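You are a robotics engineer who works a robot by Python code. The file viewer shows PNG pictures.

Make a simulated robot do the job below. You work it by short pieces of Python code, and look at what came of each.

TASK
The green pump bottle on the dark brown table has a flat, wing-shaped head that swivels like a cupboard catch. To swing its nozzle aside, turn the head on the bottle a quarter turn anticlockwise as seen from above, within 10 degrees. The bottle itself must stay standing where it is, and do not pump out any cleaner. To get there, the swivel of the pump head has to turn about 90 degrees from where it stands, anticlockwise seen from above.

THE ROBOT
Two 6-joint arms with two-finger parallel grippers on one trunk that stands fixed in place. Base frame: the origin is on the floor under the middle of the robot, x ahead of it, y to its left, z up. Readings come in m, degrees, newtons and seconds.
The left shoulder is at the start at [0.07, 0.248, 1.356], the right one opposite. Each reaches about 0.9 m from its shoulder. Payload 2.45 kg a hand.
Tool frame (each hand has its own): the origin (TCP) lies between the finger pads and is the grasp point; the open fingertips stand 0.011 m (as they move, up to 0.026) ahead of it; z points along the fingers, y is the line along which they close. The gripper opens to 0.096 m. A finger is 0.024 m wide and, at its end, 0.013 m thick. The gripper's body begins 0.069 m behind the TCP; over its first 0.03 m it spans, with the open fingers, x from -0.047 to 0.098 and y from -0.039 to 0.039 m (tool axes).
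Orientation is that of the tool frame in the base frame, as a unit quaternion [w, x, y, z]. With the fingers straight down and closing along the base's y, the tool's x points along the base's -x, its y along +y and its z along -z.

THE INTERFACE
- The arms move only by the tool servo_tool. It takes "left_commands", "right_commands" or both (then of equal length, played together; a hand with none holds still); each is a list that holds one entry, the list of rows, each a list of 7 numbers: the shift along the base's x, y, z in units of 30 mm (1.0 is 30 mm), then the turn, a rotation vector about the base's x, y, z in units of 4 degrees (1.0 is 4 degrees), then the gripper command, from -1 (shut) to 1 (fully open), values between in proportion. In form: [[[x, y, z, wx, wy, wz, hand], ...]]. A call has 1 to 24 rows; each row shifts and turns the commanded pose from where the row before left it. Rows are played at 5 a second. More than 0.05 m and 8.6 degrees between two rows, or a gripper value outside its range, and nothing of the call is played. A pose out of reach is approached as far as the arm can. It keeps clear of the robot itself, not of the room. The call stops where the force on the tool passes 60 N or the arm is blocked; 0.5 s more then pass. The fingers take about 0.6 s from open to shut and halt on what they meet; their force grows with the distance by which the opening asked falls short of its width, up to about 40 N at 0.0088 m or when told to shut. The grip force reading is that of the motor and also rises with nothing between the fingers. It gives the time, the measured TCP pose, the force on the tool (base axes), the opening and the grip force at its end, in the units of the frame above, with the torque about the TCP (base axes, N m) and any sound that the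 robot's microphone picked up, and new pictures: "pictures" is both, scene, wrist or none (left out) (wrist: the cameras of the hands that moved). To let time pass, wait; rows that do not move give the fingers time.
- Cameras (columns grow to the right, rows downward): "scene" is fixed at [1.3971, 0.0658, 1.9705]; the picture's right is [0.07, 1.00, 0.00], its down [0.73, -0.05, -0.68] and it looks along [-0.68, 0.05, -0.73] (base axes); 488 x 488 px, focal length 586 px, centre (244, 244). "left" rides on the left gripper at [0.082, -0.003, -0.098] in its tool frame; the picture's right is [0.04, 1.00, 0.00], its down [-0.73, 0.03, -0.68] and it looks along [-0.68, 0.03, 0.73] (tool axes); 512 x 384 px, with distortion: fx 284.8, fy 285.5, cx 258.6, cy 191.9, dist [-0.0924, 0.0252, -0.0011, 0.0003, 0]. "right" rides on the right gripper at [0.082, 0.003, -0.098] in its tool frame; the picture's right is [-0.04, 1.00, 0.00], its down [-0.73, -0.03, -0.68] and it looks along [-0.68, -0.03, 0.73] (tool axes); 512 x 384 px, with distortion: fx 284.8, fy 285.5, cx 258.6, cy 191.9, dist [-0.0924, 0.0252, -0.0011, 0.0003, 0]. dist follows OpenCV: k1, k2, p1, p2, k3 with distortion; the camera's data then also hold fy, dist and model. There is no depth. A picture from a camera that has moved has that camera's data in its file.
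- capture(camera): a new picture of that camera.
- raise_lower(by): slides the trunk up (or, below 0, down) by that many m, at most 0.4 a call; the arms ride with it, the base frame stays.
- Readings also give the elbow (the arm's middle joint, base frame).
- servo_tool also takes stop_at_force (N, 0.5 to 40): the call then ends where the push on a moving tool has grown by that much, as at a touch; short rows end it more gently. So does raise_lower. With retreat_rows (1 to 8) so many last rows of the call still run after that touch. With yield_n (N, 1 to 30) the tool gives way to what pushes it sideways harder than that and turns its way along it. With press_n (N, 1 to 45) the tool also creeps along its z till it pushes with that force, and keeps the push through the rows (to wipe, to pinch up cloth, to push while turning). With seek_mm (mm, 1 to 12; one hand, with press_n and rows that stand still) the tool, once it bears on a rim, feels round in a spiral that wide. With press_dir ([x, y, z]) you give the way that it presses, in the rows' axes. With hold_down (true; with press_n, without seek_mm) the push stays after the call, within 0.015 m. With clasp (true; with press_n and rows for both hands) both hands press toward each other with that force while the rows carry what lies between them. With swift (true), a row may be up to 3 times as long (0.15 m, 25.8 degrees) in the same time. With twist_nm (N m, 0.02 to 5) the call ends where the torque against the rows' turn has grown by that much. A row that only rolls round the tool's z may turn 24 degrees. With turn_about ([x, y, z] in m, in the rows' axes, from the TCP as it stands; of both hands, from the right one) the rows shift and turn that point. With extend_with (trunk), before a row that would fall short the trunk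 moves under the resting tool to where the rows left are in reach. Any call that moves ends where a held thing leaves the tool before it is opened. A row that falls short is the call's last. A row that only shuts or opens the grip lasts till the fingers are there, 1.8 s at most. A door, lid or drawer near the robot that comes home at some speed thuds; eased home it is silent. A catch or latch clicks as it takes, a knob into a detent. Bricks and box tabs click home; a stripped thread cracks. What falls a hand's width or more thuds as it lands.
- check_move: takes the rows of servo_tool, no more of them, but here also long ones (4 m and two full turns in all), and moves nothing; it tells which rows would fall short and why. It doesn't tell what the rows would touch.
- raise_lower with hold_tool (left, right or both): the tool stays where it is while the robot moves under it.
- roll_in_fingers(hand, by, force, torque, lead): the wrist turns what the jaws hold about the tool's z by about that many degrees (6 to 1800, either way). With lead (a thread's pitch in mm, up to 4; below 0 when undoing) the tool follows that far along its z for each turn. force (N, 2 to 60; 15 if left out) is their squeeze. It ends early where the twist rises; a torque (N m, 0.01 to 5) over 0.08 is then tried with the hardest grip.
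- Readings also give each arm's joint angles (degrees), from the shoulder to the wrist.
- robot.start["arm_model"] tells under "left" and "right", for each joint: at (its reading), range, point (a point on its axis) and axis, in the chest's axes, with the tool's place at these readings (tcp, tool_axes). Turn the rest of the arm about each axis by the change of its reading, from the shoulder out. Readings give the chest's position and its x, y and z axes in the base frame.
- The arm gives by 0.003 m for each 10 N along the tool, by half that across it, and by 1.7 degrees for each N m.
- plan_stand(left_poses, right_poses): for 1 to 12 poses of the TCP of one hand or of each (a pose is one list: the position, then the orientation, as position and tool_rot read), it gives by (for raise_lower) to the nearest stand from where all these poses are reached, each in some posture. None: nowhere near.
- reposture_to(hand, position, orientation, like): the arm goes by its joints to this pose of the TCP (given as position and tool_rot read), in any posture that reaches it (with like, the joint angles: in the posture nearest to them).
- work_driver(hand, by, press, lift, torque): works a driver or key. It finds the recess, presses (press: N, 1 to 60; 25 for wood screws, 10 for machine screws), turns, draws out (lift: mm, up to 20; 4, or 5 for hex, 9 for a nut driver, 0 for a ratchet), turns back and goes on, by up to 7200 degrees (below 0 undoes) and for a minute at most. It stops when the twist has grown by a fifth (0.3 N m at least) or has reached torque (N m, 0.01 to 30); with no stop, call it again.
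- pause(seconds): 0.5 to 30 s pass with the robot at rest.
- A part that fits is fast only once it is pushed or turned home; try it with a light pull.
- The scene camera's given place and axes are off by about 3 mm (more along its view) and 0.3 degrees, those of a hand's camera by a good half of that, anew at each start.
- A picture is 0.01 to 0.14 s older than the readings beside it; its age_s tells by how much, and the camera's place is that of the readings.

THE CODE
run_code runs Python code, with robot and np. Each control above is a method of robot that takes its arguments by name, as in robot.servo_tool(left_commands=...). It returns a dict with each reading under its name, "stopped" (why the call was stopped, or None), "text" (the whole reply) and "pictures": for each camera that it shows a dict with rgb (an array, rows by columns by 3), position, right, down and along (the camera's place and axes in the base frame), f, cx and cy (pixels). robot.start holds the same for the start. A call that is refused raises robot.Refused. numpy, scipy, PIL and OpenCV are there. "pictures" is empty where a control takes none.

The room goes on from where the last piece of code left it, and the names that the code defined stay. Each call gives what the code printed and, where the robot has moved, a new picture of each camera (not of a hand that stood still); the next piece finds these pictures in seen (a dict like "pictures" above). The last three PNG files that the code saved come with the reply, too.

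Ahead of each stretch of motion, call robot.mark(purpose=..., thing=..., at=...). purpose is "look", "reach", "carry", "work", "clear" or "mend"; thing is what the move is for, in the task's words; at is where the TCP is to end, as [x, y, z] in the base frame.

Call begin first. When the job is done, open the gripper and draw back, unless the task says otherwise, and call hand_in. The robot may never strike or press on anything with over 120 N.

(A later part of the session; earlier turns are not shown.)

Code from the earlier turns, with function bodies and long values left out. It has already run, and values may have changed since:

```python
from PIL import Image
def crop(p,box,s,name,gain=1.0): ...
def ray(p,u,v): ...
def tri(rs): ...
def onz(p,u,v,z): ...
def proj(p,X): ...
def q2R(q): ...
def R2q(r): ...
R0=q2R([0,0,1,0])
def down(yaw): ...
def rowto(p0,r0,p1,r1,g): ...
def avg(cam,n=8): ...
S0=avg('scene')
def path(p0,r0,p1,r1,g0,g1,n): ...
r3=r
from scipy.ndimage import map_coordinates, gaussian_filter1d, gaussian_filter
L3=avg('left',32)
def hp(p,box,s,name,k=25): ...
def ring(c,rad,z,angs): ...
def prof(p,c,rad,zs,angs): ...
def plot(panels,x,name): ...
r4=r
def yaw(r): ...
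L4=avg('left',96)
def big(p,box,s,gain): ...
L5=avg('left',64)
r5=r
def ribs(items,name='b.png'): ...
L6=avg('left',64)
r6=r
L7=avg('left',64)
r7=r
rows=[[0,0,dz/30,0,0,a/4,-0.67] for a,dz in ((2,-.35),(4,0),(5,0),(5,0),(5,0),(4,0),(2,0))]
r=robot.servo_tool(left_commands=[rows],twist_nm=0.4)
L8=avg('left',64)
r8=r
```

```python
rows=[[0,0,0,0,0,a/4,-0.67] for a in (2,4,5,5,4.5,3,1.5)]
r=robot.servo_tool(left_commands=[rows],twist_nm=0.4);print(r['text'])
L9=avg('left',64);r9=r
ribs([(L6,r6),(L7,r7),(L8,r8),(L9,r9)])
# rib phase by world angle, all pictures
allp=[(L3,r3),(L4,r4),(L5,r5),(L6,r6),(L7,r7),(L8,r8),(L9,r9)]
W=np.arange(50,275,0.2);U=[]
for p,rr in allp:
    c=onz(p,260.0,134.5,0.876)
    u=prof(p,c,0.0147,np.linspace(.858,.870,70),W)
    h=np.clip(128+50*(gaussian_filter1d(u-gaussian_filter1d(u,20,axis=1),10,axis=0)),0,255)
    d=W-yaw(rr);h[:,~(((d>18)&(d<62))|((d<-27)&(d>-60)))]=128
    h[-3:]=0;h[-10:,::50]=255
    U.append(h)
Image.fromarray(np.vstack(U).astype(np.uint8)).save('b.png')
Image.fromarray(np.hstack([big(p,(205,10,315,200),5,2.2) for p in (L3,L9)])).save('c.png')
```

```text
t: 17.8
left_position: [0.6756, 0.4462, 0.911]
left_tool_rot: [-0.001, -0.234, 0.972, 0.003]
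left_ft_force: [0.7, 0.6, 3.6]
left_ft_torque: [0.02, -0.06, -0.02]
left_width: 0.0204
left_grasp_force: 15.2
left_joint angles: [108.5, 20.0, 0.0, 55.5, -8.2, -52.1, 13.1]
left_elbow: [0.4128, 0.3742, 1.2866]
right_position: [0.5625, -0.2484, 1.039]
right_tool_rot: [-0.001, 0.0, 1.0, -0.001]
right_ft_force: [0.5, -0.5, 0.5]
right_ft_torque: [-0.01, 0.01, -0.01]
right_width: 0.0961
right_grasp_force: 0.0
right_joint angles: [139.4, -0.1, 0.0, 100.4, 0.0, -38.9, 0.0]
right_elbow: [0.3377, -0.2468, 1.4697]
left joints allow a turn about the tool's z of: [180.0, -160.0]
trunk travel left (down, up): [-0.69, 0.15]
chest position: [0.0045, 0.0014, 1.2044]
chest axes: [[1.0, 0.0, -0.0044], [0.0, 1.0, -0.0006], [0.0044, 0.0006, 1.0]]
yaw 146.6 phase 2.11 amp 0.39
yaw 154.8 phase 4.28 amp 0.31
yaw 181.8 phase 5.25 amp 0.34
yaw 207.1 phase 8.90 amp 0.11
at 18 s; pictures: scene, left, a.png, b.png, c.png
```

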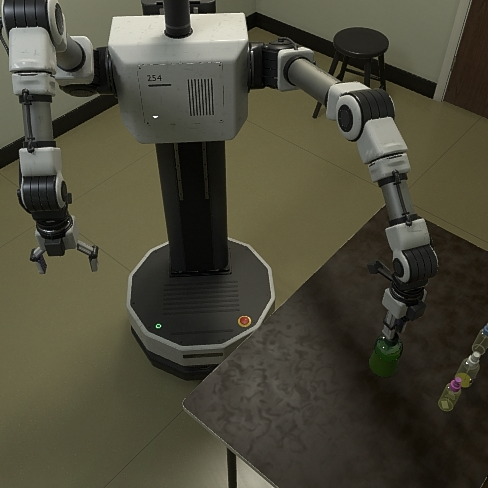

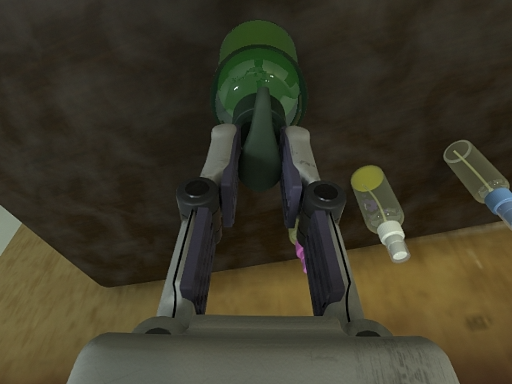

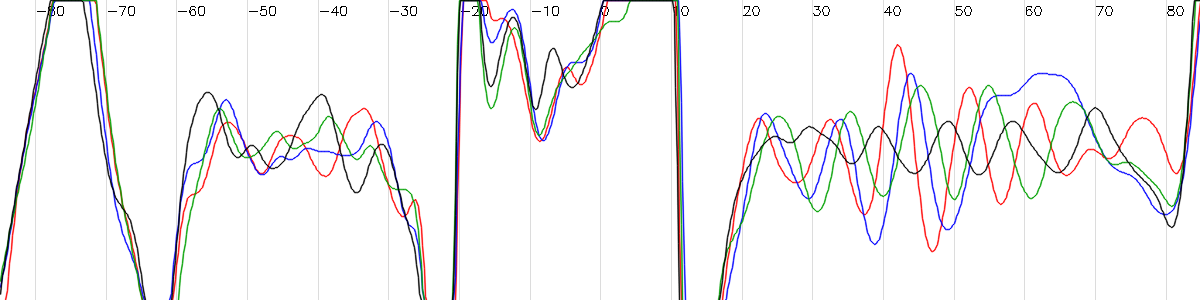

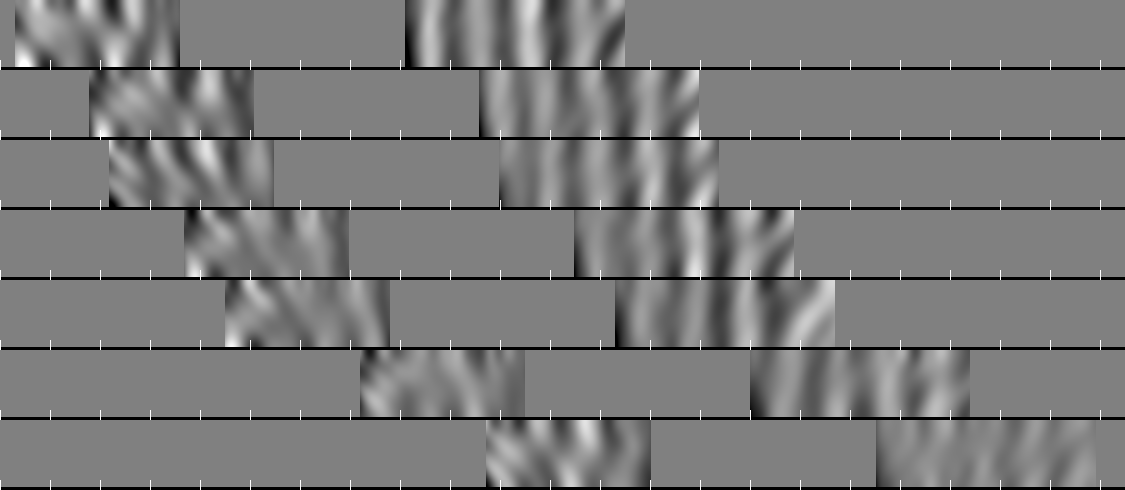

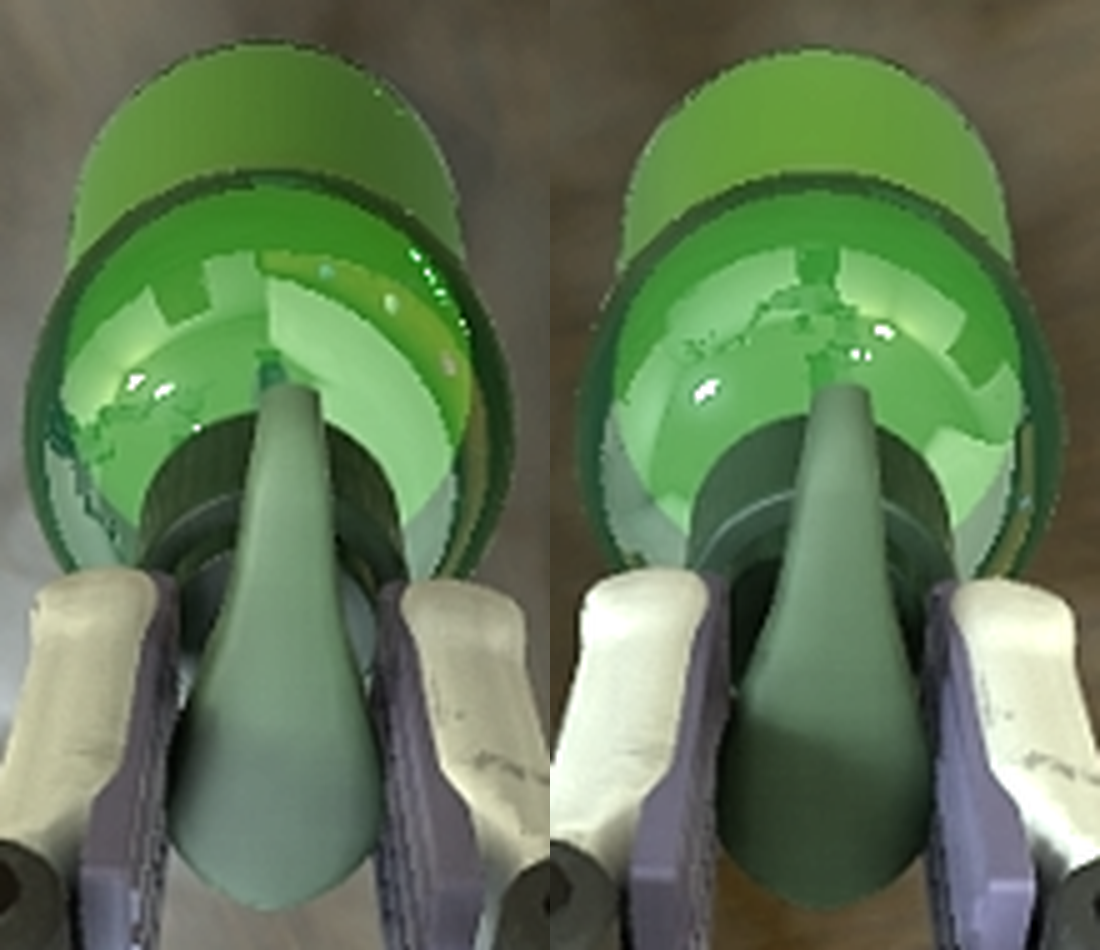

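```python
rows=[[0,0,0,0,0,a/4,-0.67] for a in (1.5,1.1)]
r=robot.servo_tool(left_commands=[rows]);print(r['stopped'],r['left_position'],r['left_ft_force'],r['left_ft_torque'],yaw(r))
L10=avg('left',48);r10=r
ribs([(L8,r8),(L9,r9),(L10,r10)])
p=np.array(r['left_position'])
robot.mark(purpose='clear',thing='pump head of the green bottle',at=[float(p[0]),float(p[1]),float(p[2]+0.11)])
rows=[[0]*6+[g] for g in (-0.5,-0.25,0.0)]+path(p,R0,p+[0,0,0.11],R0,0.1,0.6,8)
r=robot.servo_tool(left_commands=[rows]);print(r['text'])
L11=avg('left',16);S11=avg('scene',16)
Image.fromarray(np.hstack([big(p,(350,295,430,390),7,2.2) for p in (S0,S11)])).save('b.png')
crop(L11,(205,0,325,130),8,'c.png',2.2)
```

```text
None [0.6753, 0.4461, 0.911] [0.9, 1.1, 3.0] [0.01, -0.02, -0.02] 209.4343687796024
yaw 181.8 phase 5.25 amp 0.34
yaw 207.1 phase 8.90 amp 0.11
yaw 209.4 phase 4.93 amp 0.02
t: 21.8
left_position: [0.6749, 0.4484, 1.0226]
left_tool_rot: [-0.002, -0.254, 0.967, 0.0]
left_ft_force: [0.7, -0.4, 1.0]
left_ft_torque: [0.01, 0.0, 0.02]
left_width: 0.076
left_grasp_force: 0.0
left_joint angles: [120.1, 20.4, 0.0, 57.9, -11.5, -61.1, 17.1]
left_elbow: [0.391, 0.3822, 1.3566]
right_position: [0.5627, -0.2482, 1.0389]
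right_tool_rot: [-0.001, 0.0, 1.0, -0.001]
right_ft_force: [-0.3, -0.9, 0.5]
right_ft_torque: [-0.01, 0.02, 0.0]
right_width: 0.0961
right_grasp_force: 0.1
right_joint angles: [139.4, -0.1, 0.0, 100.4, 0.0, -38.9, 0.0]
right_elbow: [0.3367, -0.2482, 1.4699]
left joints allow a turn about the tool's z of: [190.0, -150.0]
trunk travel left (down, up): [-0.69, 0.15]
chest position: [0.0048, 0.0016, 1.2043]
chest axes: [[1.0, 0.0, -0.0046], [0.0, 1.0, -0.0008], [0.0046, 0.0008, 1.0]]
at 22 s; pictures: scene, left, a.png, b.png, c.png
```

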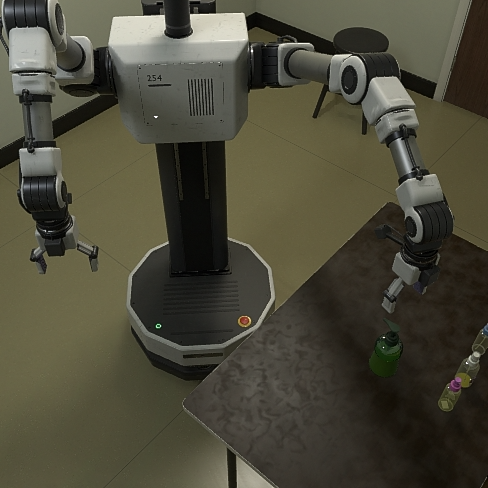

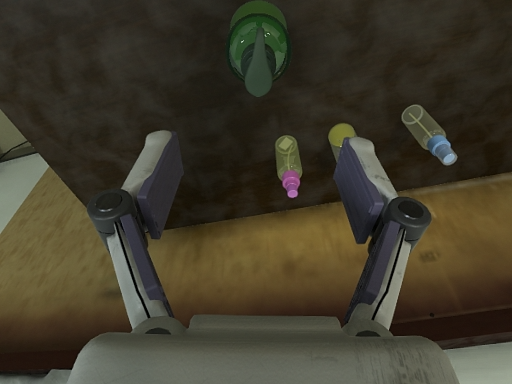

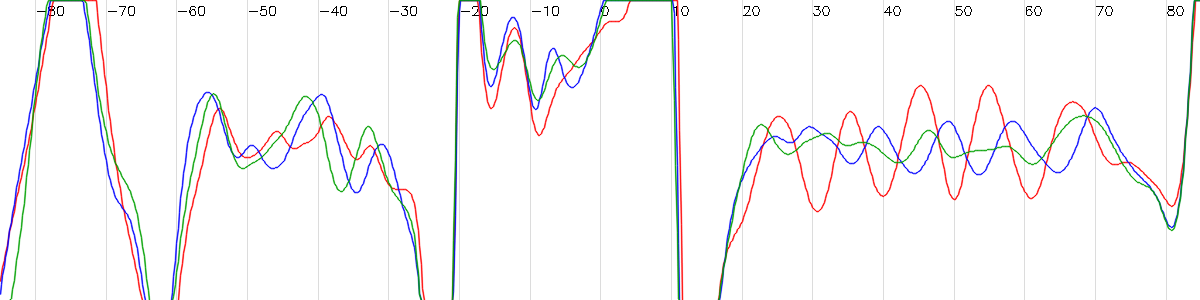

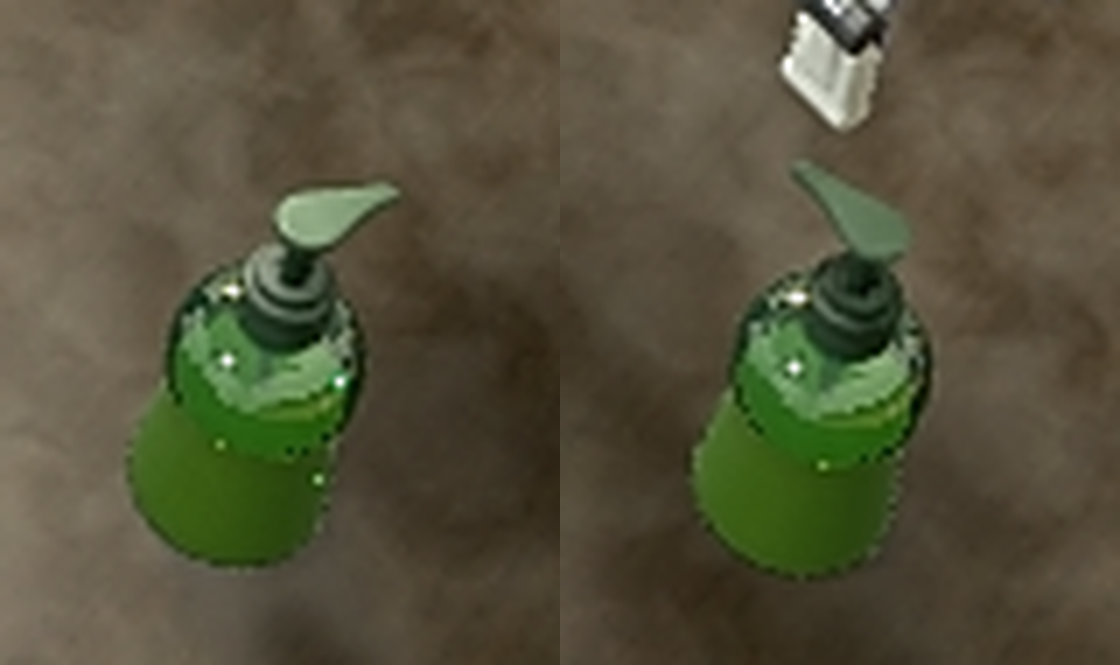

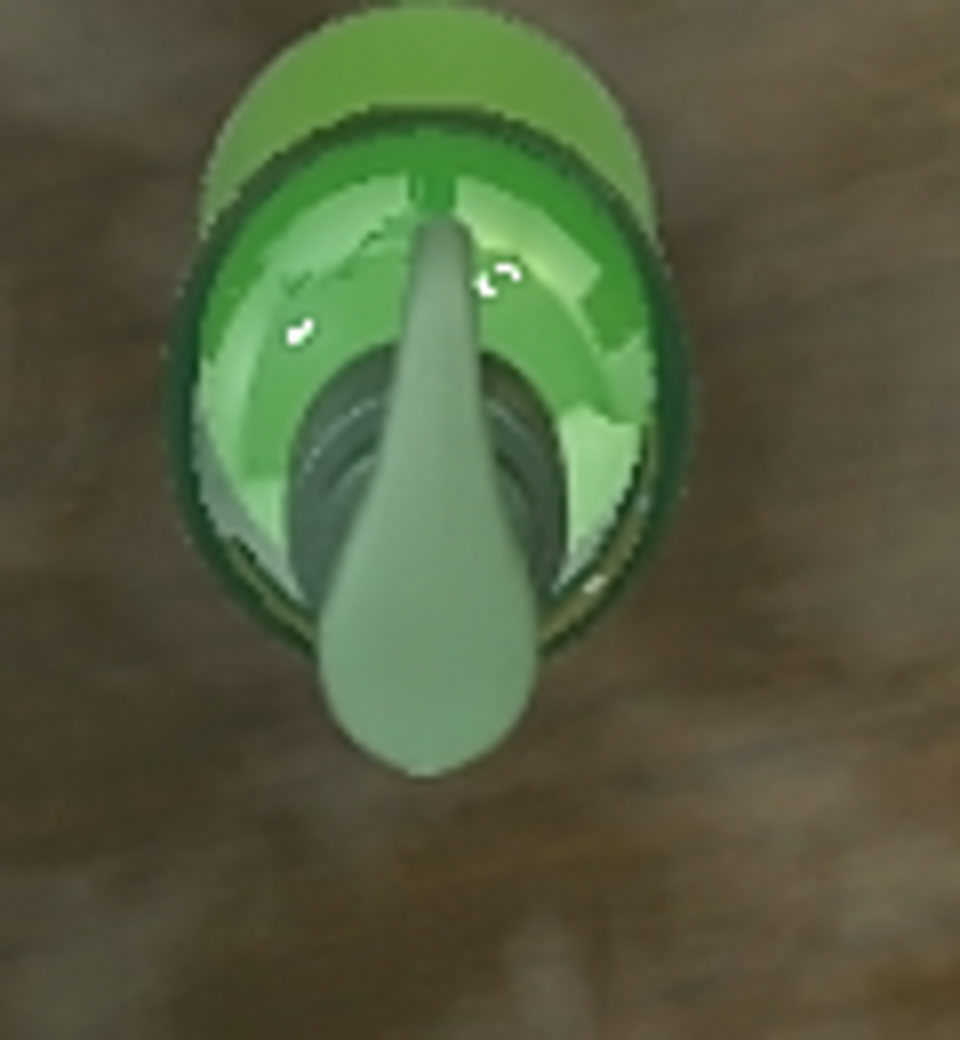

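```python
m=onz(L11,205+429/8,655/8,0.906);t=onz(L11,205+443/8,216/8,0.899)
a=np.degrees(np.arctan2(*(t-m)[1::-1]))%360
print(m,t,a,a-112.9)
print('base shift',onz(S11,350+(797-560)/7,295+577/7,0.75)-onz(S0,350+232/7,295+567/7,0.75))
```

```text
[0.6759 0.4467 0.906 ] [0.644  0.4285 0.899 ] 209.76044752866213 96.86044752866212
base shift [0.0039 0.0008 0.    ]
at 22 s; pictures: none, as the robot has not moved
```

Request:
hand_in()

```text
Handed in.
```

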